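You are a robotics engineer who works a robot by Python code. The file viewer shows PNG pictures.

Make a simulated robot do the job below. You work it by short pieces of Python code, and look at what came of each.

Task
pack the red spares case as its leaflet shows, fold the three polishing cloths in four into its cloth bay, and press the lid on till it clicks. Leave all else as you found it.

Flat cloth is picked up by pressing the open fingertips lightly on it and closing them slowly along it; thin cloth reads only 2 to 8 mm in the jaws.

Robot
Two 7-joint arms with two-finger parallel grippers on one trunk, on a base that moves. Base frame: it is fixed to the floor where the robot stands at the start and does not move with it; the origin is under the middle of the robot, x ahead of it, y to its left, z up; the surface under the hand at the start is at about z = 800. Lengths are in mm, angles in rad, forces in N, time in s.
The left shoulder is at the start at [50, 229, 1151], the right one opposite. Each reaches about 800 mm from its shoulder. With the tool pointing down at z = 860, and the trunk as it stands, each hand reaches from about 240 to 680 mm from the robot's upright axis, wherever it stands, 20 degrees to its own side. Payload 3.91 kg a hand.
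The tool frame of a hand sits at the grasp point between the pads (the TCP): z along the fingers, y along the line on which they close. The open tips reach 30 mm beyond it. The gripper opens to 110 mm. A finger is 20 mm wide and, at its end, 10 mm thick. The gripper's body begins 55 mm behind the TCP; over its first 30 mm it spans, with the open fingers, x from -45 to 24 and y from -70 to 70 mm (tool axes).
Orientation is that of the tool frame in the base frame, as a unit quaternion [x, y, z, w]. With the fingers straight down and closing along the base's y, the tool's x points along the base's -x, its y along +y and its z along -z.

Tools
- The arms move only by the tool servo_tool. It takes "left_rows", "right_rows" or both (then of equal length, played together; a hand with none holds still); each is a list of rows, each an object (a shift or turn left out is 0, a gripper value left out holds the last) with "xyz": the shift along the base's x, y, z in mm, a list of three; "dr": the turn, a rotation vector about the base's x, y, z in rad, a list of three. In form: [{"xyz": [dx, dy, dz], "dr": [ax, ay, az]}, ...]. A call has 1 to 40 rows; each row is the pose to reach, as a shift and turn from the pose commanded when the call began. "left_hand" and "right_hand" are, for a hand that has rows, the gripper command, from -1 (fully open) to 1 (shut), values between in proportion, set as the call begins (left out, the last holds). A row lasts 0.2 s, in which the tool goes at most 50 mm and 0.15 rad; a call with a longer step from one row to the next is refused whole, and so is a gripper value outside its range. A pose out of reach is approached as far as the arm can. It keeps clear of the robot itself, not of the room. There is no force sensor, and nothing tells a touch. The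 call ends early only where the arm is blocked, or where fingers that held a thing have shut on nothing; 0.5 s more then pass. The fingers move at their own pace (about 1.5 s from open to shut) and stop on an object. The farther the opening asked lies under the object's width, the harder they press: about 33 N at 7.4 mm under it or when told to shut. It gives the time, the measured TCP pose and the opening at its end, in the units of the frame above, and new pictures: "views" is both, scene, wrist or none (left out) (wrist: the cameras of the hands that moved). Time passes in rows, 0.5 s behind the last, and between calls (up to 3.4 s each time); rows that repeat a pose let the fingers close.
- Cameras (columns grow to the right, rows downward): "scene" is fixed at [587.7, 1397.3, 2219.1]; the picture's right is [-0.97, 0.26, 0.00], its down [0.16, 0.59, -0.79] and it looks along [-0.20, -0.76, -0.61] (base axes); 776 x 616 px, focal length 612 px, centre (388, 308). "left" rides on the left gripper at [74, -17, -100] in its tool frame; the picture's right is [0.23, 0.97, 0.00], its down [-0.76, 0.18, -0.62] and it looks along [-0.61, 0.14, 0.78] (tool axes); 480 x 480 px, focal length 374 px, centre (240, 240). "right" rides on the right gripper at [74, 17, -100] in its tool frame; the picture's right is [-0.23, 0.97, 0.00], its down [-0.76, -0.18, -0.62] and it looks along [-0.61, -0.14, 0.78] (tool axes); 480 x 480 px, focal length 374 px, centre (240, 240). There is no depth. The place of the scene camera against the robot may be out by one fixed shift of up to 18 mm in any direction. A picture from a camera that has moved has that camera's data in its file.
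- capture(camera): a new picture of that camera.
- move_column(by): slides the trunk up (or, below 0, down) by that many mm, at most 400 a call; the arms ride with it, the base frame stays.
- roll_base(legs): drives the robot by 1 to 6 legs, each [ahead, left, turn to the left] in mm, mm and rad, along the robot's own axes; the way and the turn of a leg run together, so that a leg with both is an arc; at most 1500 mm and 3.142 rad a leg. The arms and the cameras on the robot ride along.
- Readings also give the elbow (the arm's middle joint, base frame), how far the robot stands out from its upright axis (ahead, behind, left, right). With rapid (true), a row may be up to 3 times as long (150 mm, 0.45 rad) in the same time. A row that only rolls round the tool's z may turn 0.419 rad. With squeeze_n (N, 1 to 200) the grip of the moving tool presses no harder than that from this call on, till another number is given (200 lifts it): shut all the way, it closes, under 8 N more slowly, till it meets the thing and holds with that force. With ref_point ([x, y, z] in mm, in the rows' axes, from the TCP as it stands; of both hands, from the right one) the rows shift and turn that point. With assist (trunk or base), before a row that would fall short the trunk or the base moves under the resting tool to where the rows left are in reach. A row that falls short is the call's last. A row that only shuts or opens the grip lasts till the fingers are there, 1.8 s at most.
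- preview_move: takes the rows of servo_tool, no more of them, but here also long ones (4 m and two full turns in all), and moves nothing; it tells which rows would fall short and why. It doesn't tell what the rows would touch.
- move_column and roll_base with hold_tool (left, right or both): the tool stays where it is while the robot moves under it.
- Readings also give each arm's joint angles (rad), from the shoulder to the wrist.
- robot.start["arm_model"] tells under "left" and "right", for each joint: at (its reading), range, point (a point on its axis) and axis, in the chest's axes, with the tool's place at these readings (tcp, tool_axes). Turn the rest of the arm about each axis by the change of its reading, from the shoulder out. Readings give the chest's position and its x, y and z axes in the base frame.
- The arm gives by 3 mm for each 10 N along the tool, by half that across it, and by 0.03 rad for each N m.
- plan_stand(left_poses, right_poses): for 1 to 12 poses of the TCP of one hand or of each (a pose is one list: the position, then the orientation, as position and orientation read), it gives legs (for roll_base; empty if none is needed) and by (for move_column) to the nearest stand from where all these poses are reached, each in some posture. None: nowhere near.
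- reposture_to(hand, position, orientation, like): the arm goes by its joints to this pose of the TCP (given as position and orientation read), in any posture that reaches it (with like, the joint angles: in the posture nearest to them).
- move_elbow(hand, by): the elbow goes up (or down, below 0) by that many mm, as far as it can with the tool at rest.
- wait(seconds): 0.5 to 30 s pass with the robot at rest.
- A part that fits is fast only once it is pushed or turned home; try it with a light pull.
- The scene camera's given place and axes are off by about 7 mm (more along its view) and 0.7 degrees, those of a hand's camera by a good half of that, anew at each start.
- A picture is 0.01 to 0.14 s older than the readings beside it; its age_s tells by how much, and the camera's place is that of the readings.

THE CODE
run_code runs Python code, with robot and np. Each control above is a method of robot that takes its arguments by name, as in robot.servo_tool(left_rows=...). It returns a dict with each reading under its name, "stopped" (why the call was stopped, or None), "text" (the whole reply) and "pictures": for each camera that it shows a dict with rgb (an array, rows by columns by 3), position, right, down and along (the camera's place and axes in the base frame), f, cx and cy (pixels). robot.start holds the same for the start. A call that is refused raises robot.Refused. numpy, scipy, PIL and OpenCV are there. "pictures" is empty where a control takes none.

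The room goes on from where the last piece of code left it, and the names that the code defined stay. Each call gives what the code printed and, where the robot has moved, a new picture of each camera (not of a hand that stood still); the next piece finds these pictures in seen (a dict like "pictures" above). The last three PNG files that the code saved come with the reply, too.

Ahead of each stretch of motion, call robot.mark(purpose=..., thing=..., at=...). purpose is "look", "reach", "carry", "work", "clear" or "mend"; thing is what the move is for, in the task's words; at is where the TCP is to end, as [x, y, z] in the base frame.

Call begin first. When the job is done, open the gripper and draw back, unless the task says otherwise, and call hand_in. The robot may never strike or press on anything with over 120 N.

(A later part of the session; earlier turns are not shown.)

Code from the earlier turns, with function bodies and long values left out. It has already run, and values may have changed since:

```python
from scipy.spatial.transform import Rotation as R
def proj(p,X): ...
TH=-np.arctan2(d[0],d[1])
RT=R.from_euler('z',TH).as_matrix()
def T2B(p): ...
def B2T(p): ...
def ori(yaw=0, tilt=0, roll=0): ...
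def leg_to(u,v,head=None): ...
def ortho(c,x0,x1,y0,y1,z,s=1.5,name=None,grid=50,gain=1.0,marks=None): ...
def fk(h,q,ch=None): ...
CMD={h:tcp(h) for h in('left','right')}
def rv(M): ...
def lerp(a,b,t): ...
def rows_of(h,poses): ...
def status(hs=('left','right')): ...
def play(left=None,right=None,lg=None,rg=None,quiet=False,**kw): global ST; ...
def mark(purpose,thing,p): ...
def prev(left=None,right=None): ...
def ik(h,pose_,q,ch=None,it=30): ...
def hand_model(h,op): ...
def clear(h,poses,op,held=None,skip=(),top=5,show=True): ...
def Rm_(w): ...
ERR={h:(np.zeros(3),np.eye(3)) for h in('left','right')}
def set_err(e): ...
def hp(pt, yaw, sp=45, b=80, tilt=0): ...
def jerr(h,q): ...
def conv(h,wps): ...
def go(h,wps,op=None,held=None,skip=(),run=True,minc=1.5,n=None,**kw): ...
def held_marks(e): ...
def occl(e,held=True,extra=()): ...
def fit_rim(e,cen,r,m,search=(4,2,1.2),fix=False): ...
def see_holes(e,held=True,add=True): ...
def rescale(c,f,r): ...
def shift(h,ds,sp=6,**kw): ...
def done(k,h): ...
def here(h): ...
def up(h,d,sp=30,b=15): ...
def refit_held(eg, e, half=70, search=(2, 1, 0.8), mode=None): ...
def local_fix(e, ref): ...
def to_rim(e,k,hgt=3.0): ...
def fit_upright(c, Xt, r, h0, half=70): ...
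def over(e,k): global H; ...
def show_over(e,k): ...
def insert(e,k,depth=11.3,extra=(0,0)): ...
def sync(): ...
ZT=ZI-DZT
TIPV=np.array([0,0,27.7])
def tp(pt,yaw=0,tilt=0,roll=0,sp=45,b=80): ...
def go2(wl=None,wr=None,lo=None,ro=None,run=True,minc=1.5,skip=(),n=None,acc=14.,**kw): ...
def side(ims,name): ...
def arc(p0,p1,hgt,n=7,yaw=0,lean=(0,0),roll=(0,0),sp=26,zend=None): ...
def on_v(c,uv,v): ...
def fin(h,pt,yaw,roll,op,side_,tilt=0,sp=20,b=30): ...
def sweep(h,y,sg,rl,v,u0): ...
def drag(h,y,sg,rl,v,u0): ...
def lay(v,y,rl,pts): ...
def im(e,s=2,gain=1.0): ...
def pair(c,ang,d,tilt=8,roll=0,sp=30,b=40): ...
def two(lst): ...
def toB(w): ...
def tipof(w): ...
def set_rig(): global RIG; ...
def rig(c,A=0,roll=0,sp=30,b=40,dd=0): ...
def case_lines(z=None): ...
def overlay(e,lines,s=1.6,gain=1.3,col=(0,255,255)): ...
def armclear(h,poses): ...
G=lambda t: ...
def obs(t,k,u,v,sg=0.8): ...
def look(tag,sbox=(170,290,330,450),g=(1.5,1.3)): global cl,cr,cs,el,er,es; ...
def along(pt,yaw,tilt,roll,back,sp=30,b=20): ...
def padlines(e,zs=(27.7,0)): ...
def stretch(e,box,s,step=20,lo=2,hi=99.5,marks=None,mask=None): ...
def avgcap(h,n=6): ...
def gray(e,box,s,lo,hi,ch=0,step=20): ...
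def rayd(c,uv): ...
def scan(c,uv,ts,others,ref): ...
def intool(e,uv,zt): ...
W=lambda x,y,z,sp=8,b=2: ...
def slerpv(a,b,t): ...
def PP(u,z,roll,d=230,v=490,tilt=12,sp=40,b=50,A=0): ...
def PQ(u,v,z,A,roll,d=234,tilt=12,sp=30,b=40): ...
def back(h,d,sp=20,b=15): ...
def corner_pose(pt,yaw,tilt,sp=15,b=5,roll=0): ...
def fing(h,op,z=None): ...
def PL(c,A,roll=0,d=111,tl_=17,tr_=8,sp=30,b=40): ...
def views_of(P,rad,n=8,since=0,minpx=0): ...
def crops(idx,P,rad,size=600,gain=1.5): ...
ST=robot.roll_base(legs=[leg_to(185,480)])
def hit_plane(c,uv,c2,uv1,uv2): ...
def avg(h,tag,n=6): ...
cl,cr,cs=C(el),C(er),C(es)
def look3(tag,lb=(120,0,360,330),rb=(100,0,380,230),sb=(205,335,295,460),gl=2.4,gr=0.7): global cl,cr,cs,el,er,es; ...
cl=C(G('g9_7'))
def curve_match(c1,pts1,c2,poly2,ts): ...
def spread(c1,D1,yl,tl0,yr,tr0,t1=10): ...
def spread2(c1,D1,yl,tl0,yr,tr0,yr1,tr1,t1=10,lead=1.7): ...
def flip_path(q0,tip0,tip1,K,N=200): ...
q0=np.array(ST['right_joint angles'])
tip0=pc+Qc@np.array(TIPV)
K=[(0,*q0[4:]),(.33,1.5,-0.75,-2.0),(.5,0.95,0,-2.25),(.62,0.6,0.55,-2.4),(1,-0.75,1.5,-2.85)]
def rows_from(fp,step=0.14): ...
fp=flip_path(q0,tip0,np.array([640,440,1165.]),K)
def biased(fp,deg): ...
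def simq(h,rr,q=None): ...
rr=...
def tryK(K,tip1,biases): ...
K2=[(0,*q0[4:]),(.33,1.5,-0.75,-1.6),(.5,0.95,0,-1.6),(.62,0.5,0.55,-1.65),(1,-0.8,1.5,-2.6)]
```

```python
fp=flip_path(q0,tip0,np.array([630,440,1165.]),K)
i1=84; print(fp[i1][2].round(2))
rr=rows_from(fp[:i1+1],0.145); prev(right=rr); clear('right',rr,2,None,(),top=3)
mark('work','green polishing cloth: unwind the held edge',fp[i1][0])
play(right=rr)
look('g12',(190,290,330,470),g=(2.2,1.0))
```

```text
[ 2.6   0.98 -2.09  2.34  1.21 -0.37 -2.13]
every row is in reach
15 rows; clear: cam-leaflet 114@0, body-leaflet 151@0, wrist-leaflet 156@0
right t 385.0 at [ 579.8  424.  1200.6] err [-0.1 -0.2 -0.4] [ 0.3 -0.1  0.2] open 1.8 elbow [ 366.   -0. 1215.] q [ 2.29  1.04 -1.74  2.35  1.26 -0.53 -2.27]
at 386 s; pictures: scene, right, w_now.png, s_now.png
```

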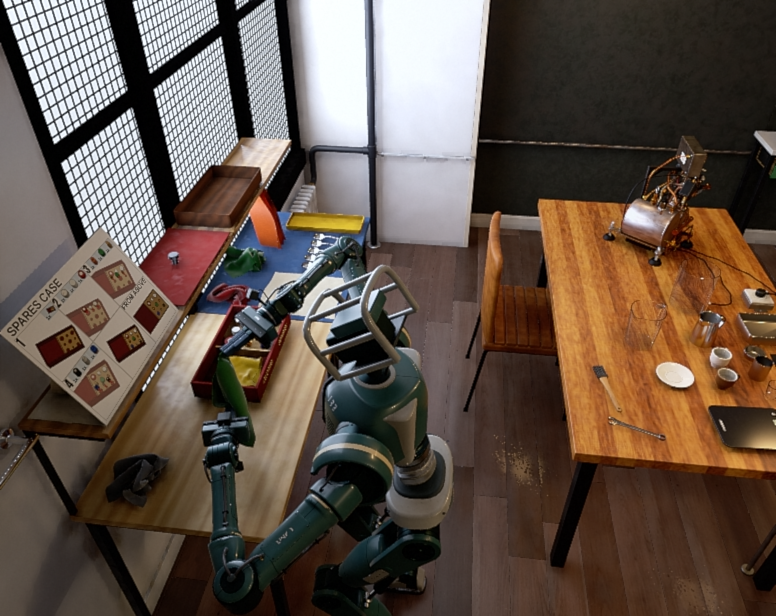

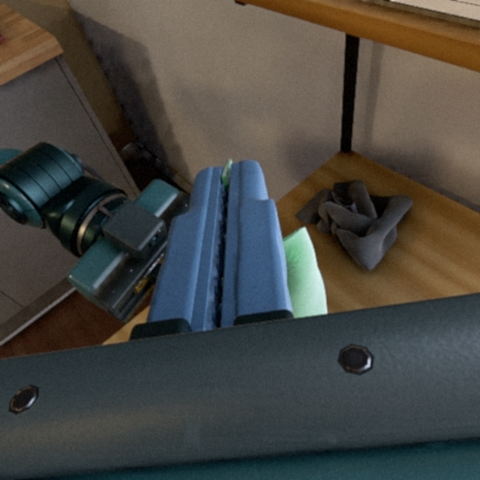

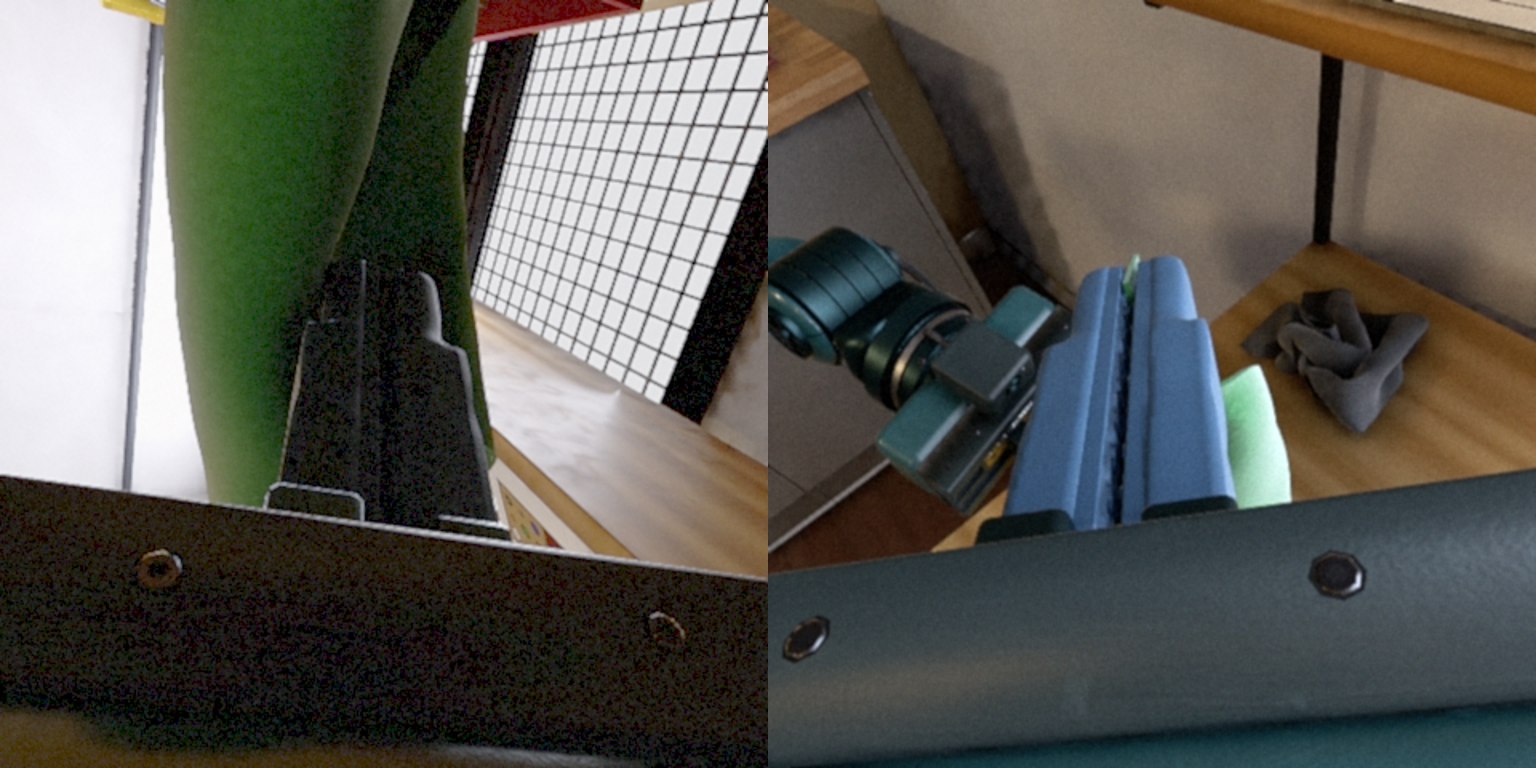

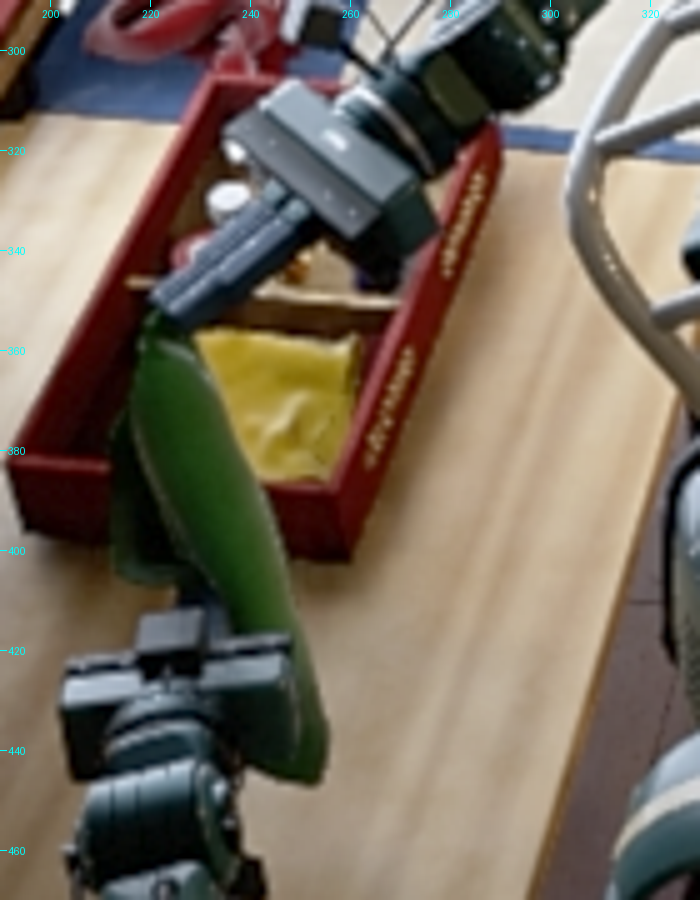

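```python
q0=np.array(ST['right_joint angles']); pc,Qc=CMD['right']; tip0=pc+Qc@np.array(TIPV); print(tip0)
Kh=[(0,*q0[4:]),(1,0.55,0.55,-2.35)]
fh=flip_path(q0,tip0,np.array([615,440,1165.]),Kh,60); q1=fh[-1][2]; print(q1.round(2),fh[-1][1].round(2))
off=tip0-(lambda r:r[0]+r[1]@np.array(TIPV))(fk('right',q0)); tl=tipof(here('left'))
for t in np.linspace(0,1,7):
    r=fk('right',q0+(q1-q0)*t); x=r[0]+r[1]@np.array(TIPV)+off; print(x.round(0),np.linalg.norm(x-tl).round(0),r[1][:,2].round(2))
```

```text
[ 596.93271853  444.81693341 1193.90631974]
[ 2.06  1.04 -2.01  2.02  0.55  0.55 -2.35] [[-0.42  0.9   0.13]
 [-0.01 -0.15  0.99]
 [ 0.91  0.42  0.08]]
[ 597.  445. 1194.] 179.0 [ 0.61  0.75 -0.25]
[ 612.  451. 1207.] 191.0 [ 0.57  0.81 -0.14]
[ 622.  454. 1214.] 199.0 [ 0.52  0.85 -0.05]
[ 628.  454. 1213.] 199.0 [0.44 0.9  0.02]
[ 628.  452. 1205.] 191.0 [0.35 0.93 0.07]
[ 624.  447. 1189.] 176.0 [0.25 0.96 0.09]
[ 615.  440. 1165.] 153.0 [0.13 0.99 0.08]
at 386 s; pictures: none, as the robot has not moved
```

```python
def repost(h,pose,like):
    global ST
    qa=np.array(ST[h+'_joint angles']); e0=jerr(h,qa)
    ST=robot.reposture_to(hand=h,position=[float(a) for a in T2B(pose[0])],orientation=[float(a) for a in R.from_matrix(RT@pose[1]).as_quat()],like=[float(a) for a in like])
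    print(ST['text'][:400]); sync(); d=jerr(h,np.array(ST[h+'_joint angles']))-e0; ERR[h]=(ERR[h][0]+d[:3],Rm_(d[3:])@ERR[h][1]); status()
repost('right',fh[-1][:2],q1)
look('g13',(190,290,330,470),g=(2.2,1.0))
```

```text
time_s: 389.0
left_position: [738.0, 261.1, 1027.1]
left_orientation: [0.597, 0.544, -0.431, 0.402]
left_opening: 1.8
left_joint angles: [1.229, 0.941, -1.253, 2.199, 1.578, -0.463, -0.166]
left_elbow: [735.9, 739.0, 1044.0]
right_position: [719.7, 162.7, 1162.7]
right_orientation: [0.499, 0.463, 0.696, -0.229]
right_opening: 1.8
right_joint angles: [2.077, 1.038, -2.032, 2.021, 0.562, 0.555, -2.3
left t 389.0 at [ 593.   511.  1027.1] err [0. 0. 0.] [0. 0. 0.] open 1.8 elbow [ 418.  956. 1044.] q [ 1.23  0.94 -1.25  2.2   1.58 -0.46 -0.17]
right t 389.0 at [ 611.7  412.7 1162.7] err [0. 0. 0.] [0. 0. 0.] open 1.8 elbow [ 389.    0. 1181.] q [ 2.08  1.04 -2.03  2.02  0.56  0.56 -2.36]
at 390 s; pictures: scene, right, w_now.png, s_now.png
```

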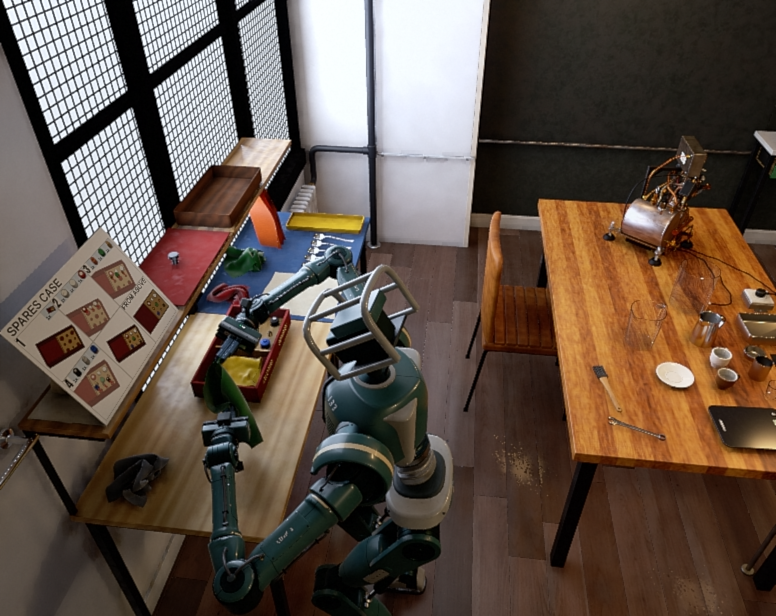

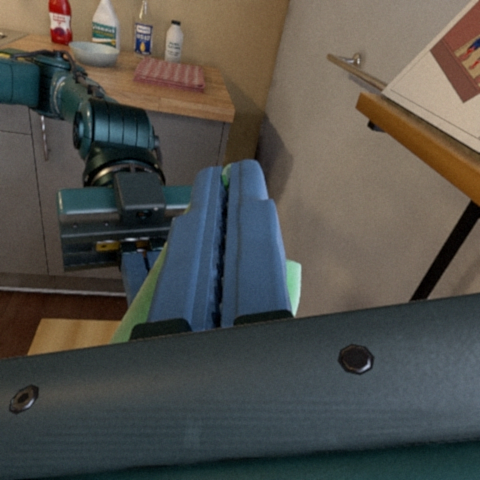

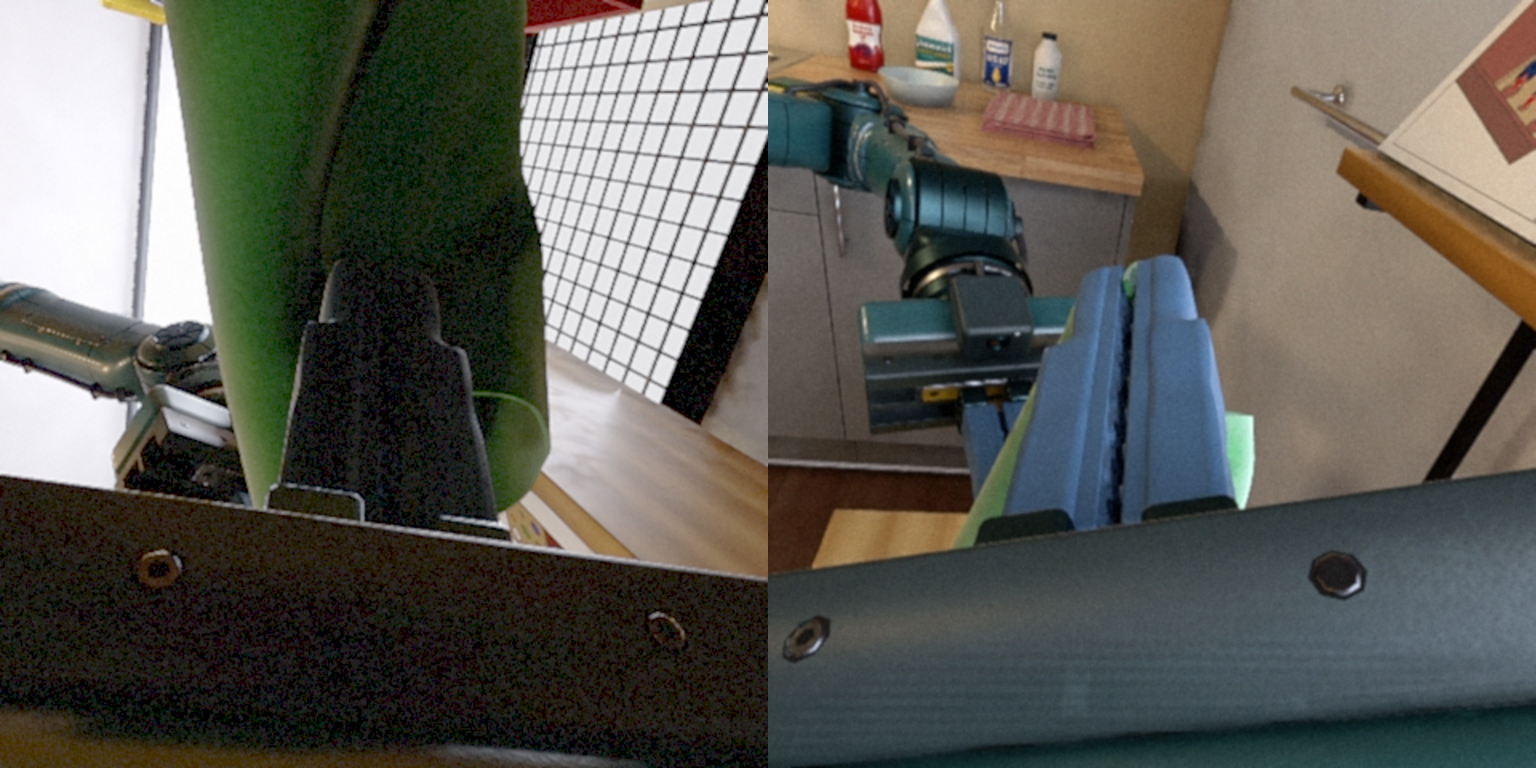

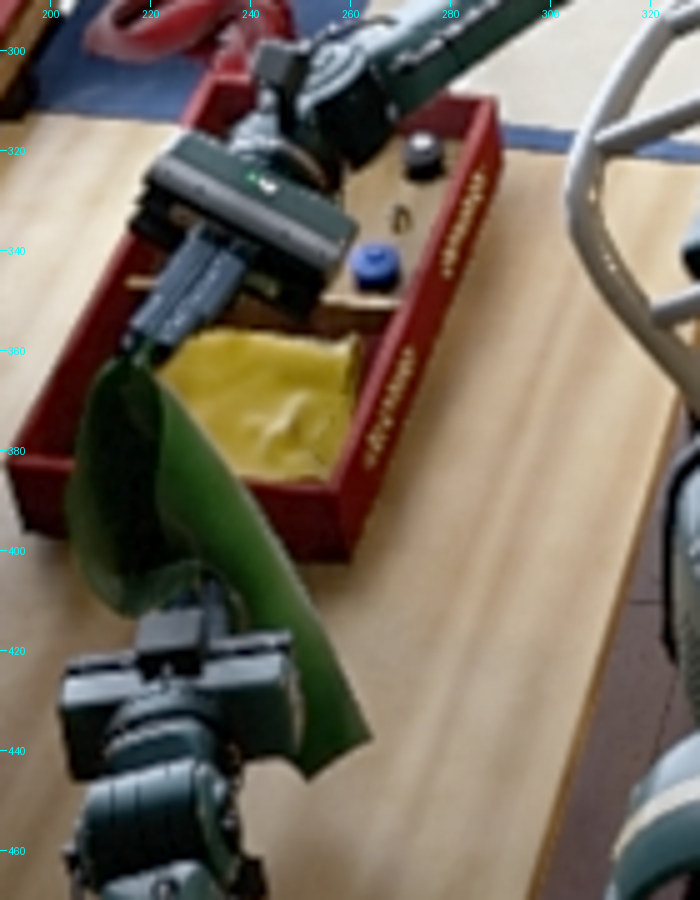

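```python
q0=np.array(ST['right_joint angles']); pc,Qc=CMD['right']; tip0=pc+Qc@np.array(TIPV)
Kf=[(0,*q0[4:]),(.5,-0.3,1.15,-2.6),(1,-1.05,1.5,-2.8)]
ff=flip_path(q0,tip0,np.array([575,385,1105.]),Kf,120)
for o in ff[::20]: print(o[2].round(2),'dir',o[1][:,2].round(2),'x',o[1][:,0].round(2),'elb',o[3].round(0))
rr=rows_from(ff,0.14); N=len(rr)
tl=tipof(CMD['left']); d0=tl-tip0; ll=[]
for i,w in enumerate(rr):
    s=(i+1)/N; t=s*s*(3-2*s); tr_=tipof(w); e=slerpv(d0,np.array([0,1.,0]),t); D=np.linalg.norm(d0)+(212-np.linalg.norm(d0))*min(1,t*1.3)
    ll.append(tp(tr_+e*D,-74-16*t,72-62*t,0)[:2])
print(N,max(np.linalg.norm(rv(b[1]@a[1].T)) for a,b in zip([CMD['left']]+ll,ll)),max(np.linalg.norm(b[0]-a[0]) for a,b in zip([CMD['left']]+ll,ll)))
prev(left=ll,right=rr); clear('right',rr,2,None,(),top=3); clear('left',ll,2,None,(),top=3)
def apart(ll,rr,lo=2,ro=2):
    from scipy.spatial.distance import cdist
    cat=lambda M:(np.vstack([v[0] for v in M.values()]),np.concatenate([np.full(len(v[0]),v[1]) for v in M.values()]))
    (Xl,rl),(Xr,r2)=cat(hand_model('left',lo)),cat(hand_model('right',ro))
    return min((cdist(a[0]+Xl@a[1].T,b[0]+Xr@b[1].T)-rl[:,None]-r2[None]).min() for a,b in zip(ll,rr))
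print(apart(ll,rr))
```

```text
[ 2.08  1.04 -2.03  2.02  0.56  0.56 -2.36] dir [0.13 0.99 0.07] x [-0.42 -0.01  0.91] elb [ 389.   -0. 1181.]
[ 2.09  0.97 -2.01  1.86  0.26  0.78 -2.44] dir [-0.04  1.   -0.06] x [-0.74  0.01  0.68] elb [ 403.   12. 1191.]
[ 2.12  0.92 -1.96  1.75 -0.03  0.98 -2.52] dir [-0.15  0.95 -0.29] x [-0.92 -0.03  0.38] elb [ 411.   23. 1204.]
[ 2.16  0.87 -1.9   1.71 -0.3   1.15 -2.6 ] dir [-0.19  0.82 -0.54] x [-0.98 -0.15  0.11] elb [ 415.   33. 1219.]
[ 2.21  0.82 -1.83  1.73 -0.56  1.29 -2.67] dir [-0.15  0.63 -0.77] x [-0.94 -0.34 -0.1 ] elb [ 418.   44. 1235.]
[ 2.24  0.76 -1.76  1.8  -0.81  1.41 -2.74] dir [-0.03  0.39 -0.92] x [-0.8  -0.56 -0.21] elb [ 422.   59. 1251.]
[ 2.27  0.69 -1.69  1.91 -1.05  1.5  -2.8 ] dir [ 0.16  0.16 -0.97] x [-0.61 -0.76 -0.22] elb [ 427.   76. 1265.]
19 0.08814496835997716 13.751418996272875
every row is in reach
19 rows; clear: body-shelf 81@2, body-leaflet 91@3, wrist-shelf 103@5
19 rows; clear: body-shelf 127@10, body-leaflet 139@11, cam-table 159@0
116.97766093648362
at 391 s; pictures: scene
```

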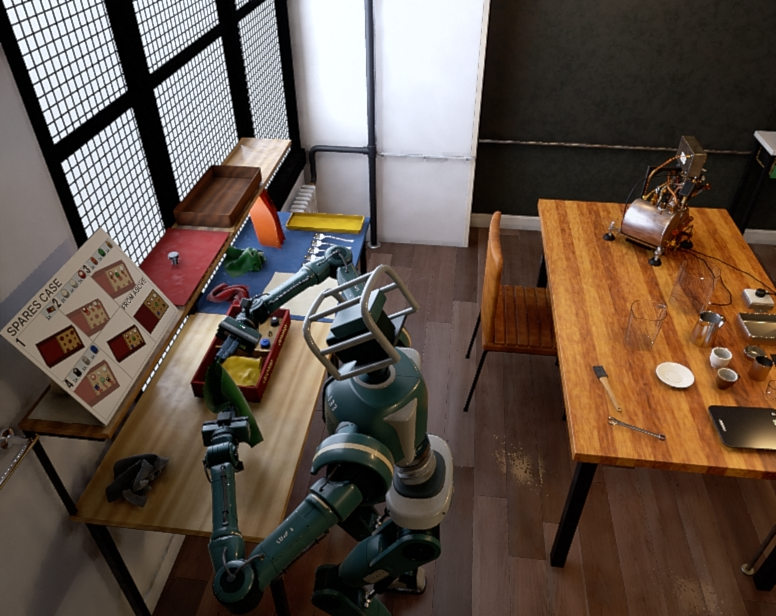

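```python
def playq(**kw):
    e0={h:jerr(h,np.array(ST[h+'_joint angles'])) for h in('left','right') if kw.get(h) is not None}
    play(**kw)
    for h in e0:
        d=jerr(h,np.array(ST[h+'_joint angles']))-e0[h]; ERR[h]=(ERR[h][0]+d[:3],Rm_(d[3:])@ERR[h][1])
mark('work','green polishing cloth: spread it between both hands',[575,600,1132])
playq(left=ll,right=rr); print(tipof(here('left')),tipof(here('right')))
```

```text
left t 395.2 at [ 575.4  601.4 1132. ] err [ 0.4 -0.4 -0.3] [0.1 0.1 0.2] open 1.8 elbow [ 473.  888. 1195.] q [ 1.9   0.65 -1.28  1.78  2.02 -1.81 -0.3 ]
right t 395.2 at [ 570.4  380.6 1132.3] err [-0.2  0.1  0.3] [-0.4 -0.1  0.2] open 1.8 elbow [ 403.   84. 1299.] q [ 2.45  0.65 -1.9   1.91 -0.94  1.38 -2.88]
[ 574.34647262  594.43228504 1103.88855942] [ 572.9799276   386.18945306 1103.5733018 ]
at 395 s; pictures: scene, right, left
```

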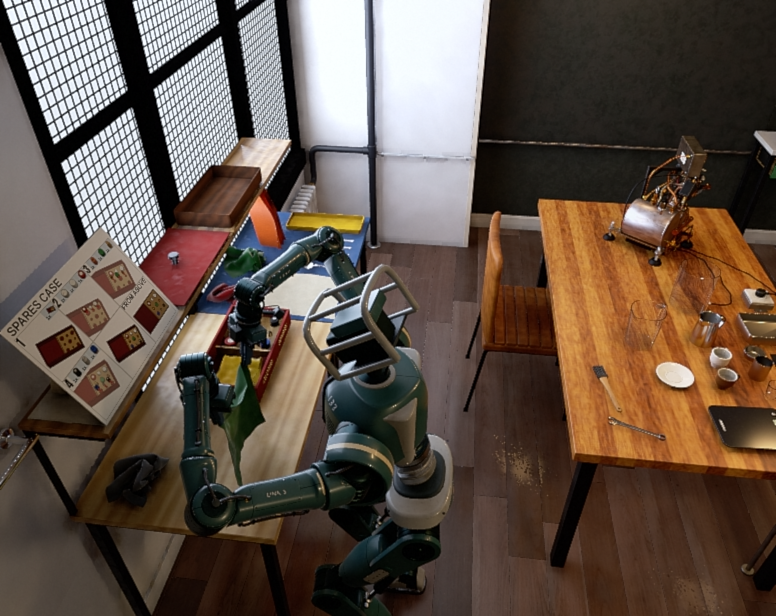

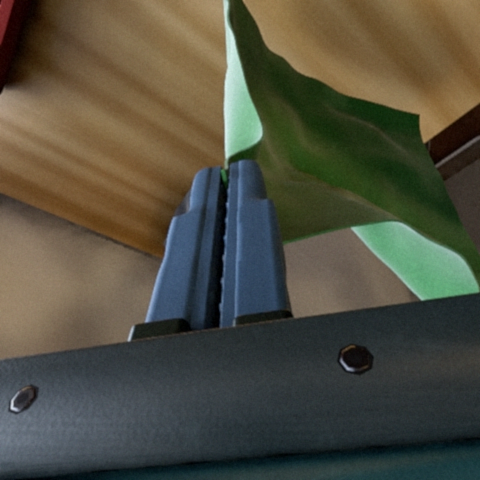

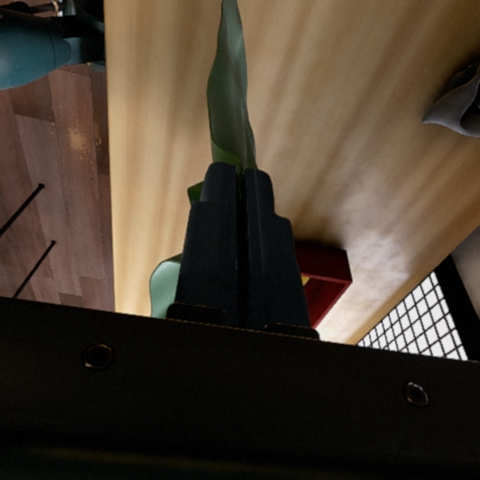

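```python
look('g14',(170,330,330,510),g=(1.8,1.0))
```

```text
at 396 s; pictures: w_now.png, s_now.png
```

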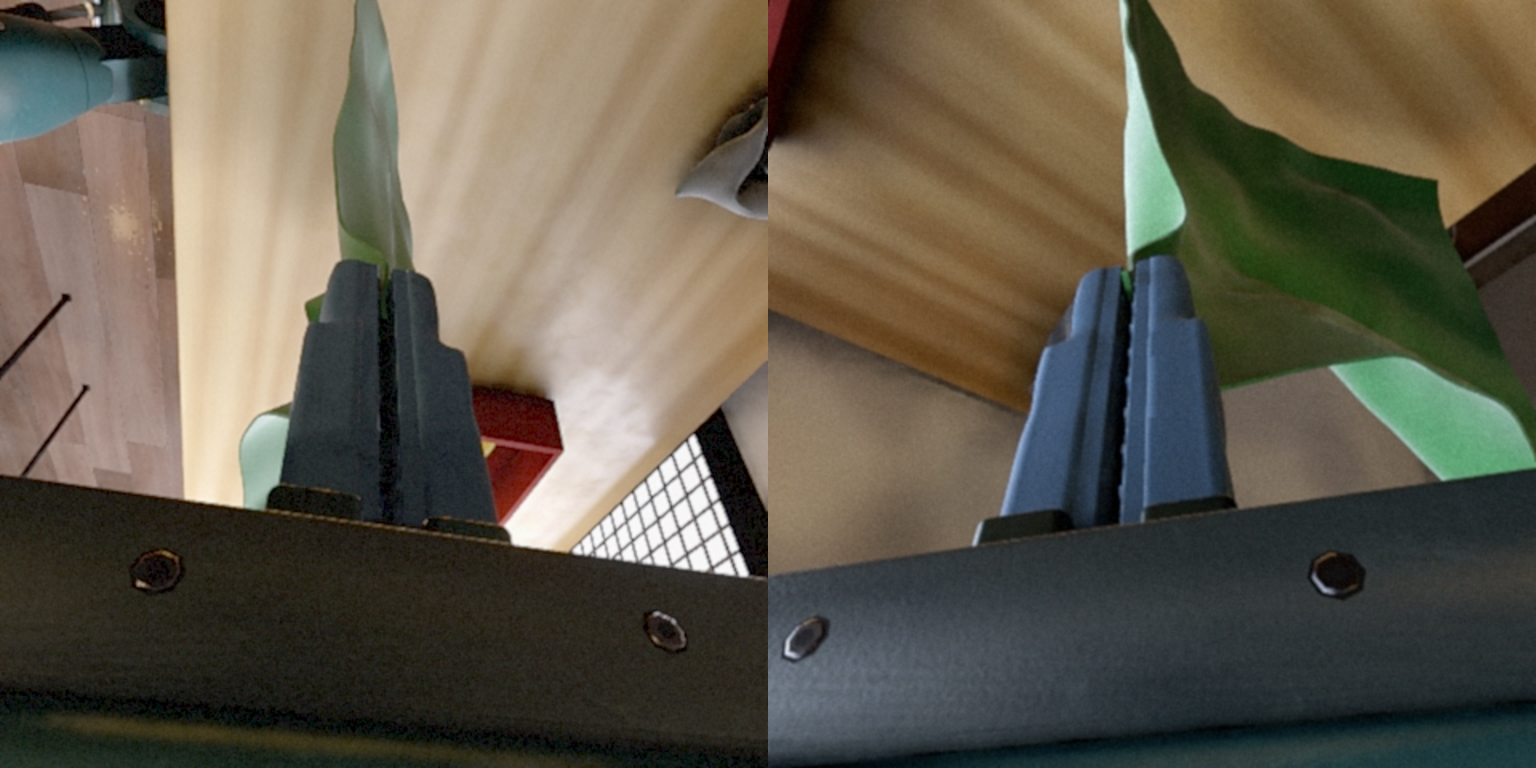

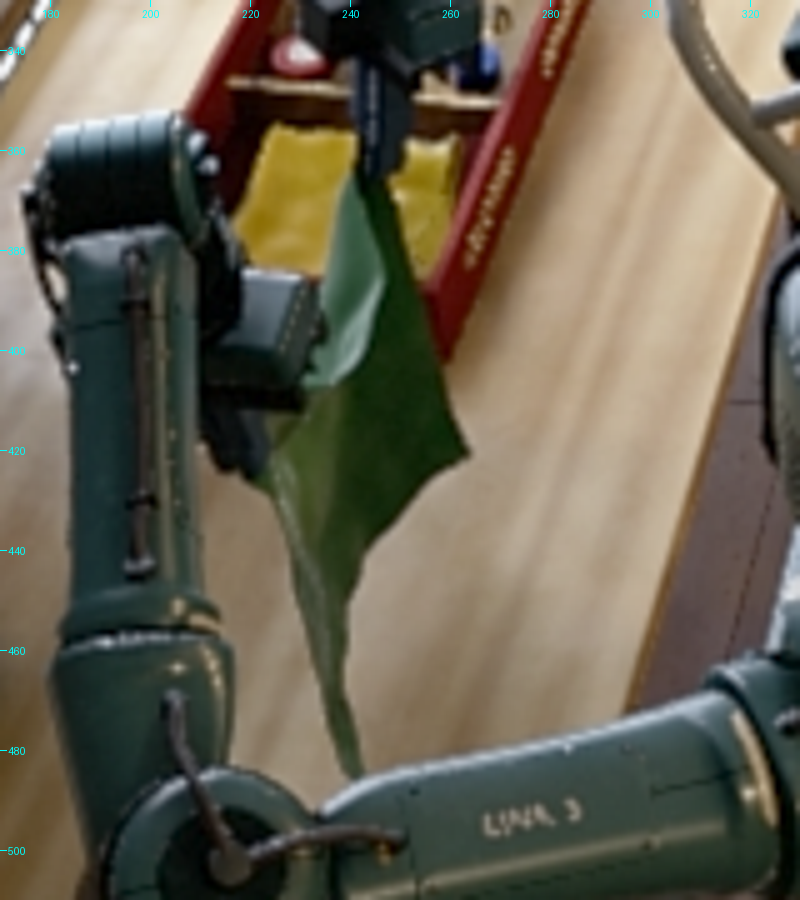

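```python
tl,trr=tipof(here('left')),tipof(here('right'))
print('lower left'); scan(cr,(418.8,112.5),range(400,560,20),[cs,cl],tl)
print('lower right'); scan(cl,(191,189.5),range(400,560,20),[cs,cr],trr)
print(proj(cs,tl),proj(cs,trr))
print('top edge'); scan(cr,(390,222),range(200,320,20),[cs,cl],trr)
```

```text
lower left
400 [541. 580. 902.] dist 206.0 [248.1 469.8] [197.3  20.4]
420 [543. 592. 886.] dist 220.0 [246.7 477.3] [204.7  -3.7]
440 [545. 605. 871.] dist 235.0 [245.2 484.9] [212.  -27.6]
460 [547. 618. 856.] dist 251.0 [243.8 492.4] [219.2 -51.3]
480 [549. 630. 840.] dist 267.0 [242.4 499.9] [226.4 -74.8]
500 [552. 643. 825.] dist 284.0 [241.  507.5] [233.5 -98.1]
520 [554. 655. 810.] dist 301.0 [239.6 515. ] [ 240.5 -121.2]
540 [556. 668. 794.] dist 319.0 [238.2 522.5] [ 247.5 -144.1]
lower right
400 [558. 423. 916.] dist 192.0 [258.2 420.5] [283.6  20.7]
420 [557. 409. 901.] dist 205.0 [260.3 420.5] [268.6   0.3]
440 [557. 396. 886.] dist 219.0 [262.3 420.5] [253.8 -19.8]
460 [557. 383. 871.] dist 233.0 [264.3 420.6] [239.3 -39.4]
480 [557. 370. 856.] dist 249.0 [266.3 420.6] [225.2 -58.6]
500 [557. 356. 841.] dist 265.0 [268.2 420.6] [211.4 -77.3]
520 [557. 343. 826.] dist 282.0 [270.1 420.7] [197.8 -95.7]
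540 [557. 330. 811.] dist 299.0 [271.9 420.7] [ 184.5 -113.8]
[220.51270576 420.90832658] [247.09673763 362.16181608]
top edge
200 [ 557.  472. 1085.] dist 89.0 [244.1 390.6] [167.9 303.5]
220 [ 563.  487. 1073.] dist 106.0 [240.8 397.9] [182.1 276.9]
240 [ 569.  501. 1060.] dist 123.0 [237.5 405.1] [196.6 249.9]
260 [ 575.  516. 1048.] dist 141.0 [234.2 412.4] [211.2 222.6]
280 [ 581.  530. 1036.] dist 160.0 [230.9 419.8] [226.  194.9]
300 [ 587.  545. 1023.] dist 178.0 [227.6 427.1] [241.  166.9]
at 396 s; pictures: none, as the robot has not moved
```

```python
mark('work','green polishing cloth: lay it out flat on the table',[490,490,1132])
ST=robot.roll_base(legs=[leg_to(98,488)]); sync(); print(ST['stopped'],B2T([*ST['robot x, y, heading'][:2],0]),ST['robot x, y, heading'][2]-TH)
print(tipof(here('left')),tipof(here('right')))
def orf(yaw,fwd,side_):
    "yaw about z; fwd>0: fingers point to +u; side_>0: fingers point to +v"
    return R.from_euler('y',-fwd,degrees=True).as_matrix()@R.from_euler('x',side_,degrees=True).as_matrix()@ori(yaw,0,0)
def PF(u,v,z,A,roll,d,yr,tilt=12,sp=30,b=40):
    l,r=pair([u,v,z],A,d,tilt,roll,sp,b); Q=R.from_euler('z',A,degrees=True).as_matrix()@orf(yr,roll,tilt)
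    return l,(tipof(r)-Q@np.array(TIPV),Q,sp,b)
print(np.abs(PF(500,490,900,5,20,240,90)[1][1]-pair([500,490,900],5,240,12,20)[1][1]).max())
w=[PF(450,490,1078,0,-3,228,52,sp=40),PF(426,490,1030,0,-8,240,52,sp=40),PF(433,490,985,0,-12,244,50,sp=40),PF(510,490,930,0,-14,245,42,sp=32),PF(620,490,875,0,-8,245,30,sp=30),PF(706,490,838,0,2,245,20,sp=22)]
wl,wr=two(w); pa=go2(wl,wr,run=False,skip=['table'])
for h in pa: armclear(h,pa[h])
print([x[0][6].round(2) for x in simq('right',pa['right'])])
```

```text
None [ 94.95411964 485.51094237   0.        ] 0.0002039160137936591
[ 487.42666246  593.1334399  1104.20967384] [ 485.0173724   385.38019969 1104.26624691]
0.07083939132603682
left 17 rows; clear: body-grey 68@16, wrist-shelf 74@16, finger-grey 92@16
right 17 rows; clear: body-wL 40@16, body-wF 74@12, wrist-shelf 74@16
hands apart 118
every row is in reach
left arm clear 67 @ 16 ik err 0.2 q end [ 1.44  0.38 -1.5   0.96  1.62 -1.37 -0.99] elbow [ 438.  811. 1069.]
right arm clear 65 @ 16 ik err 0.5 q end [ 1.7   0.29 -2.09  0.93 -1.    1.14 -3.  ] elbow [ 445.  185. 1133.]
[np.float64(-2.89), np.float64(-2.91), np.float64(-2.92), np.float64(-2.9), np.float64(-2.91), np.float64(-2.92), np.float64(-2.94), np.float64(-2.96), np.float64(-2.98), np.float64(-2.99), np.float64(-2.99), np.float64(-3.0), np.float64(-3.0), np.float64(-3.0), np.float64(-3.0), np.float64(-3.0), np.float64(-3.0)]
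at 398 s; pictures: scene, right, left
```

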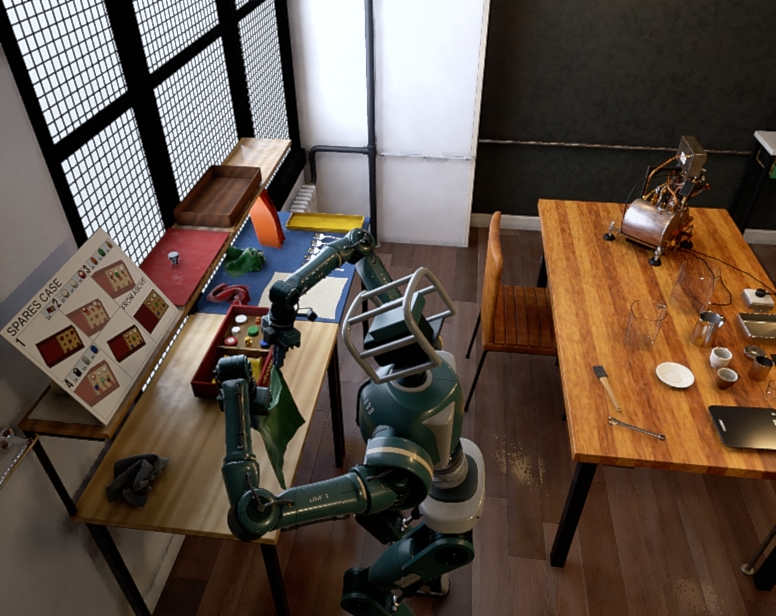

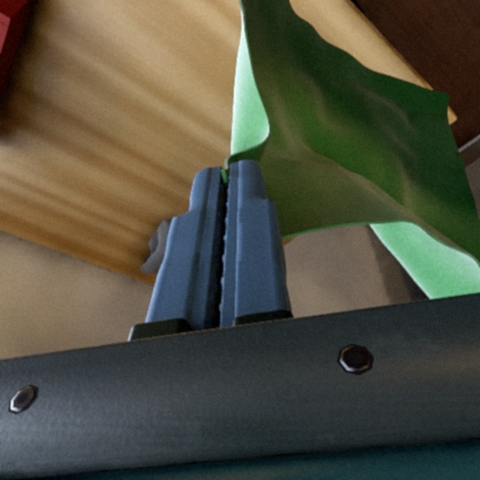

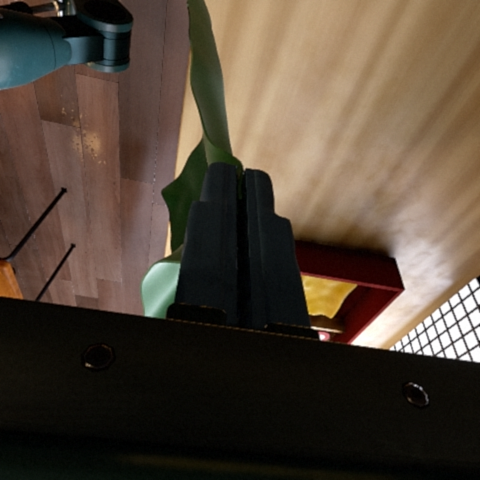

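```python
w=[PF(450,490,1078,0,-3,226,48,sp=40),PF(426,490,1030,0,-8,238,46,sp=40),PF(433,490,985,0,-12,241,42,sp=40),PF(510,490,930,0,-14,241,33,sp=32),PF(620,490,875,0,-8,240,21,sp=30),PF(706,490,838,0,2,239,11,sp=20)]
wl,wr=two(w); pa=go2(wl,wr,run=False,skip=['table'])
mark('work','green polishing cloth: drag it flat over the table edge',[706,490,868])
go2(wl,wr,skip=['table'])
```

```text
left 18 rows; clear: body-grey 68@17, wrist-shelf 74@17, finger-grey 92@17
right 18 rows; clear: body-wL 42@17, body-wF 69@14, wrist-shelf 74@17
hands apart 117
every row is in reach
left 18 rows; clear: body-grey 68@17, wrist-shelf 74@17, finger-grey 92@17
right 18 rows; clear: body-wL 42@17, body-wF 69@14, wrist-shelf 74@17
hands apart 117
left t 405.9 at [706.2 617.6 864.3] err [-0.1 -1.4 -1.9] [-0.   0.5 -0.4] open 1.8 elbow [ 439.  805. 1066.] q [ 1.43  0.36 -1.48  0.94  1.61 -1.38 -1.  ]
right t 405.9 at [707.2 363.2 864.2] err [-0.8  1.5 -2.2] [0.2 0.6 0.3] open 1.8 elbow [ 445.  185. 1123.] q [ 1.66  0.3  -2.    0.92 -1.07  1.18 -2.83]
at 406 s; pictures: scene, right, left
```

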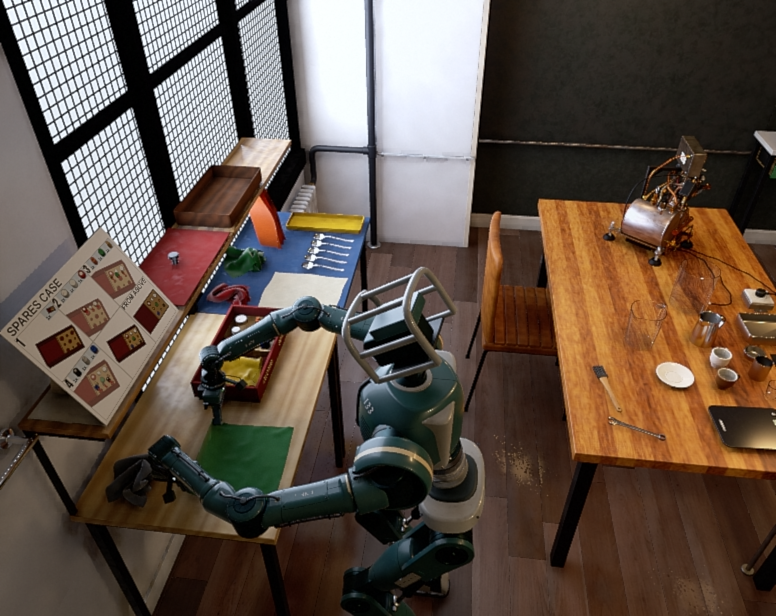

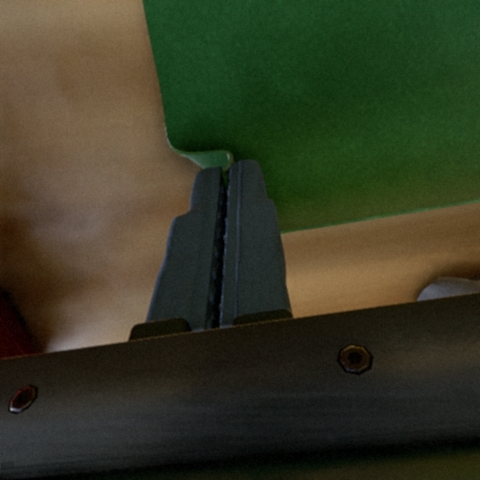

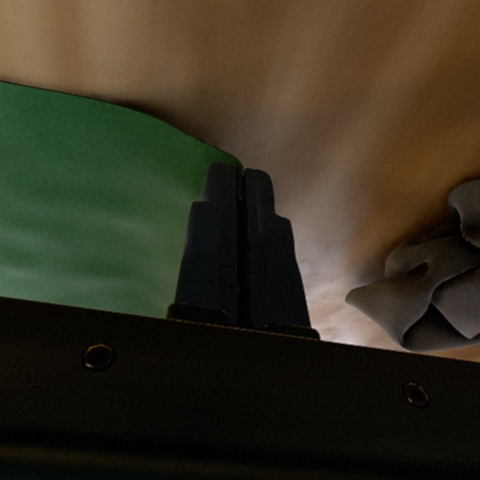

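```python
look('g15',None)
def tri_ortho(u0=420,u1=780,v0=320,v1=680,z=1,s=1.7): side([ortho(cs,u0,u1,v0,v1,ZT+z,s,gain=1.4),ortho(cl,u0,u1,v0,v1,ZT+z,s,gain=1.6),ortho(cr,u0,u1,v0,v1,ZT+z,s,gain=1.2)],'s_now.png')
tri_ortho()
```

```text
at 406 s; pictures: w_now.png, s_now.png
```

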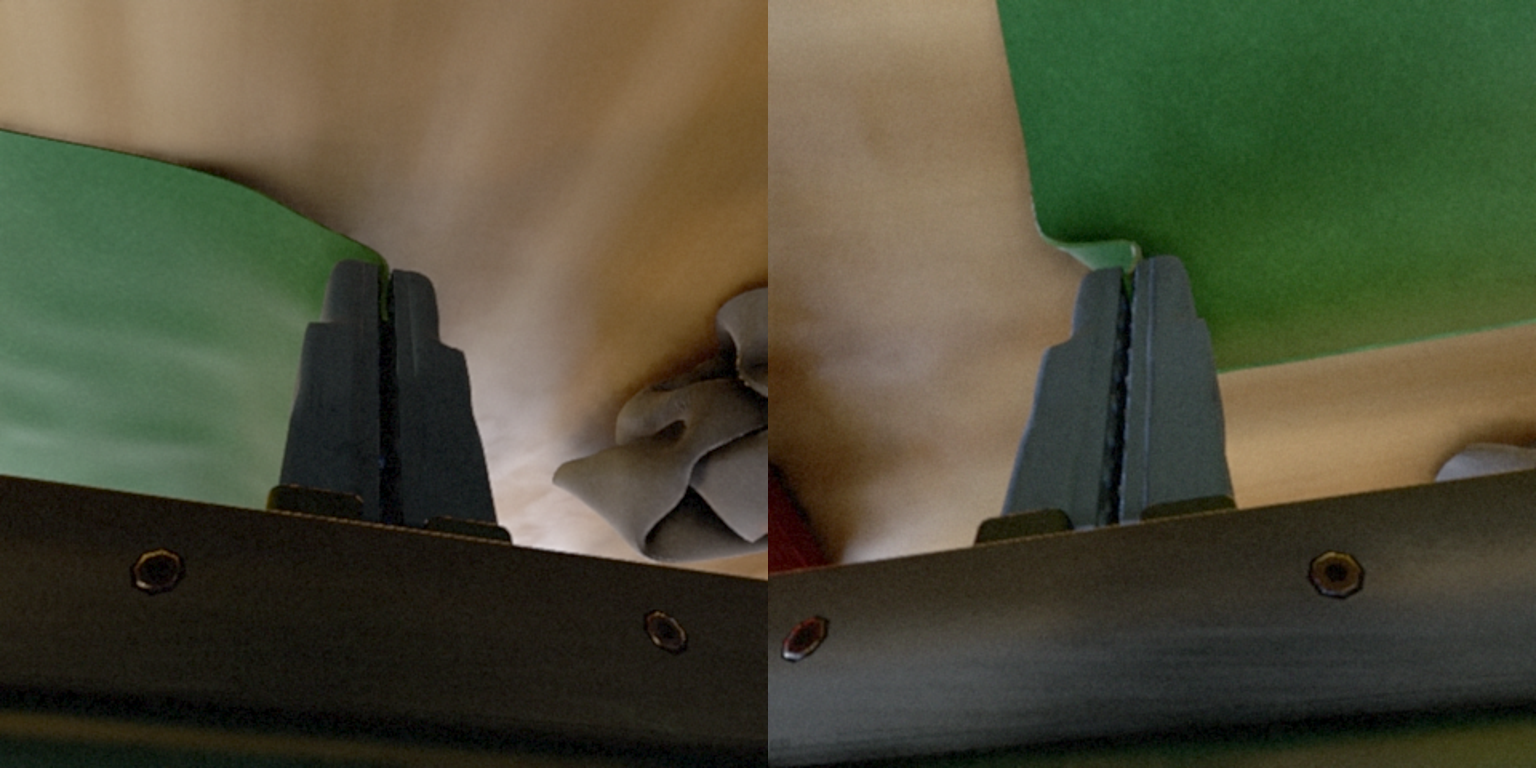

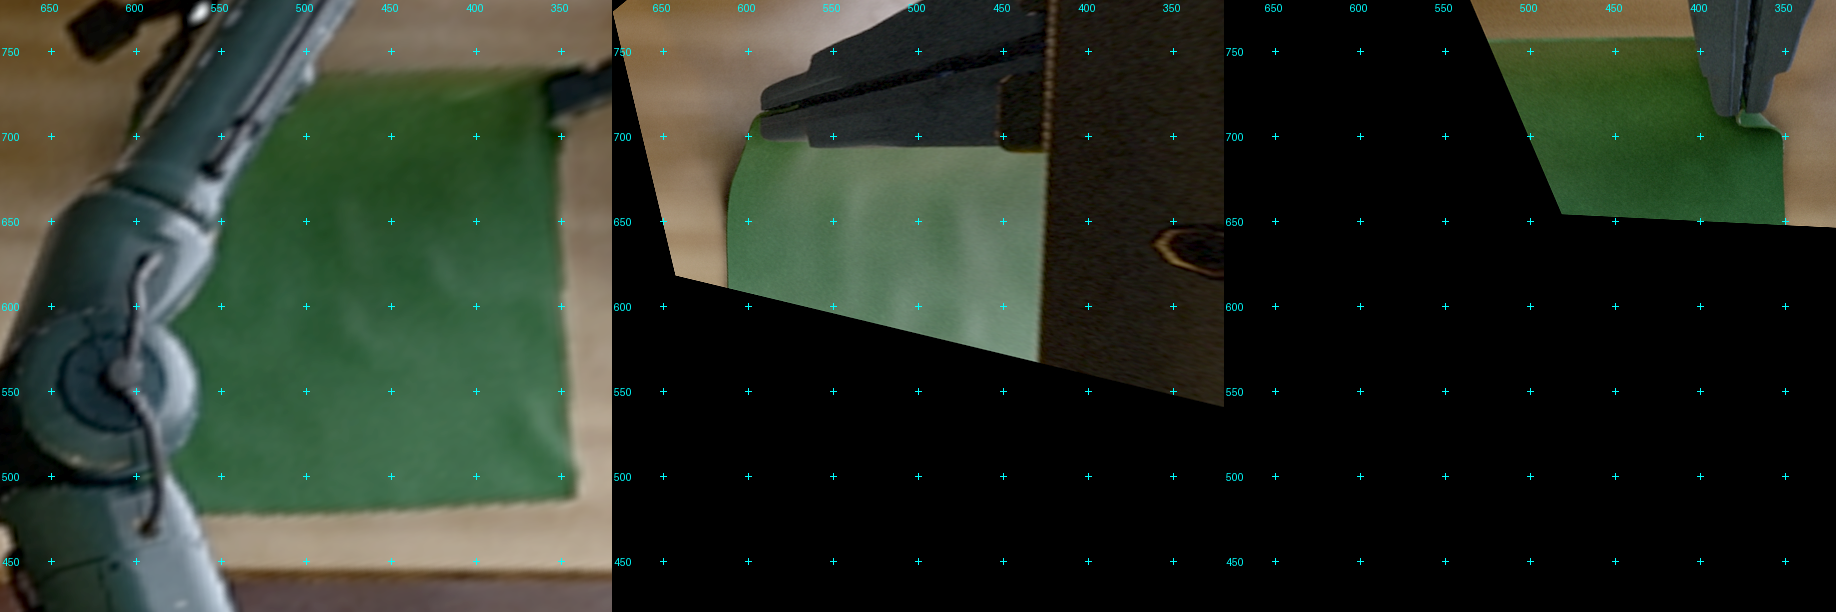

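```python
w=[PF(696,486,872,1,5,237,17),PF(648,481,897,2,14,238,34),PF(585,477,893,2.4,24,240,50),PF(548,475,872,2.4,30,242,60,sp=22)]
w2=[PF(520,474,846,2.4,34,243,68,sp=18,b=25),PF(500,473.5,817,2.4,36,243,72,sp=14)]
wl,wr=two(w+w2); pa=go2(wl,wr,run=False)
for h in pa: armclear(h,pa[h])
print([x[0][4:].round(2) for x in simq('right',pa['right'])])
```

```text
left 20 rows; clear: finger-table 10@19, body-table 61@19, wrist-shelf 72@1
right 20 rows; clear: finger-table 9@19, body-wL 49@0, body-table 56@19
hands apart 146
every row is in reach
left arm clear 65 @ 1 ik err 0.3 q end [ 1.27  0.8  -1.76  2.37  0.46 -1.36  0.28] elbow [ 362.  925. 1035.]
right arm clear 60 @ 1 ik err 0.0 q end [ 1.8   0.81 -2.32  2.36 -2.67  0.94 -2.49] elbow [ 366.   43. 1144.]
[array([-1.09,  1.16, -2.83]), array([-1.11,  1.14, -2.86]), array([-1.15,  1.11, -2.87]), array([-1.19,  1.06, -2.88]), array([-1.24,  1.02, -2.88]), array([-1.3 ,  0.98, -2.89]), array([-1.37,  0.94, -2.89]), array([-1.45,  0.9 , -2.87]), array([-1.54,  0.86, -2.84]), array([-1.65,  0.83, -2.8 ]), array([-1.76,  0.81, -2.76]), array([-1.87,  0.8 , -2.72]), array([-1.99,  0.8 , -2.68]), array([-2.1 ,  0.81, -2.64]), array([-2.21,  0.82, -2.61]), array([-2.31,  0.84, -2.58]), array([-2.42,  0.87, -2.56]), array([-2.52,  0.89, -2.53]), array([-2.6 ,  0.92, -2.51]), array([-2.67,  0.94, -2.49])]
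at 406 s; pictures: scene
```

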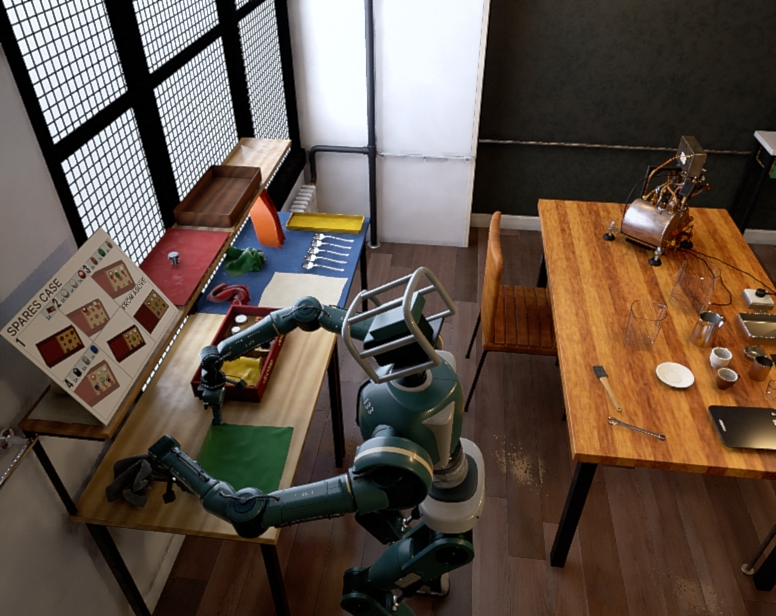

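```python
w=[PF(696,486,872,1,5,237,17),PF(648,481,897,2,14,238,35),PF(585,477,893,2.4,24,240,55),PF(548,475,872,2.4,30,242,69,sp=22)]
mark('work','green polishing cloth: first fold',[485,474,840])
go2(*two(w),skip=['table'])
look('g16',None); tri_ortho(420,720)
```

```text
left 17 rows; clear: wrist-shelf 72@1, body-grey 74@0, finger-grey 94@0
right 17 rows; clear: body-wL 48@0, wrist-shelf 68@1, body-wF 85@0
hands apart 146
left t 409.8 at [530.9 603.7 896.1] err [-0.1  0.3 -0.2] [-0.2  0.2  0.2] open 1.8 elbow [ 371.  927. 1079.] q [ 1.47  0.81 -1.63  2.23  0.9  -1.29  0.06]
right t 409.8 at [542.7 347.1 896.3] err [ 0.1  0.1 -0.7] [-0.   0.4  0.1] open 1.8 elbow [ 359.   52. 1194.] q [ 2.02  0.77 -2.26  2.19 -2.09  0.79 -2.8 ]
at 410 s; pictures: scene, right, left, w_now.png, s_now.png
```

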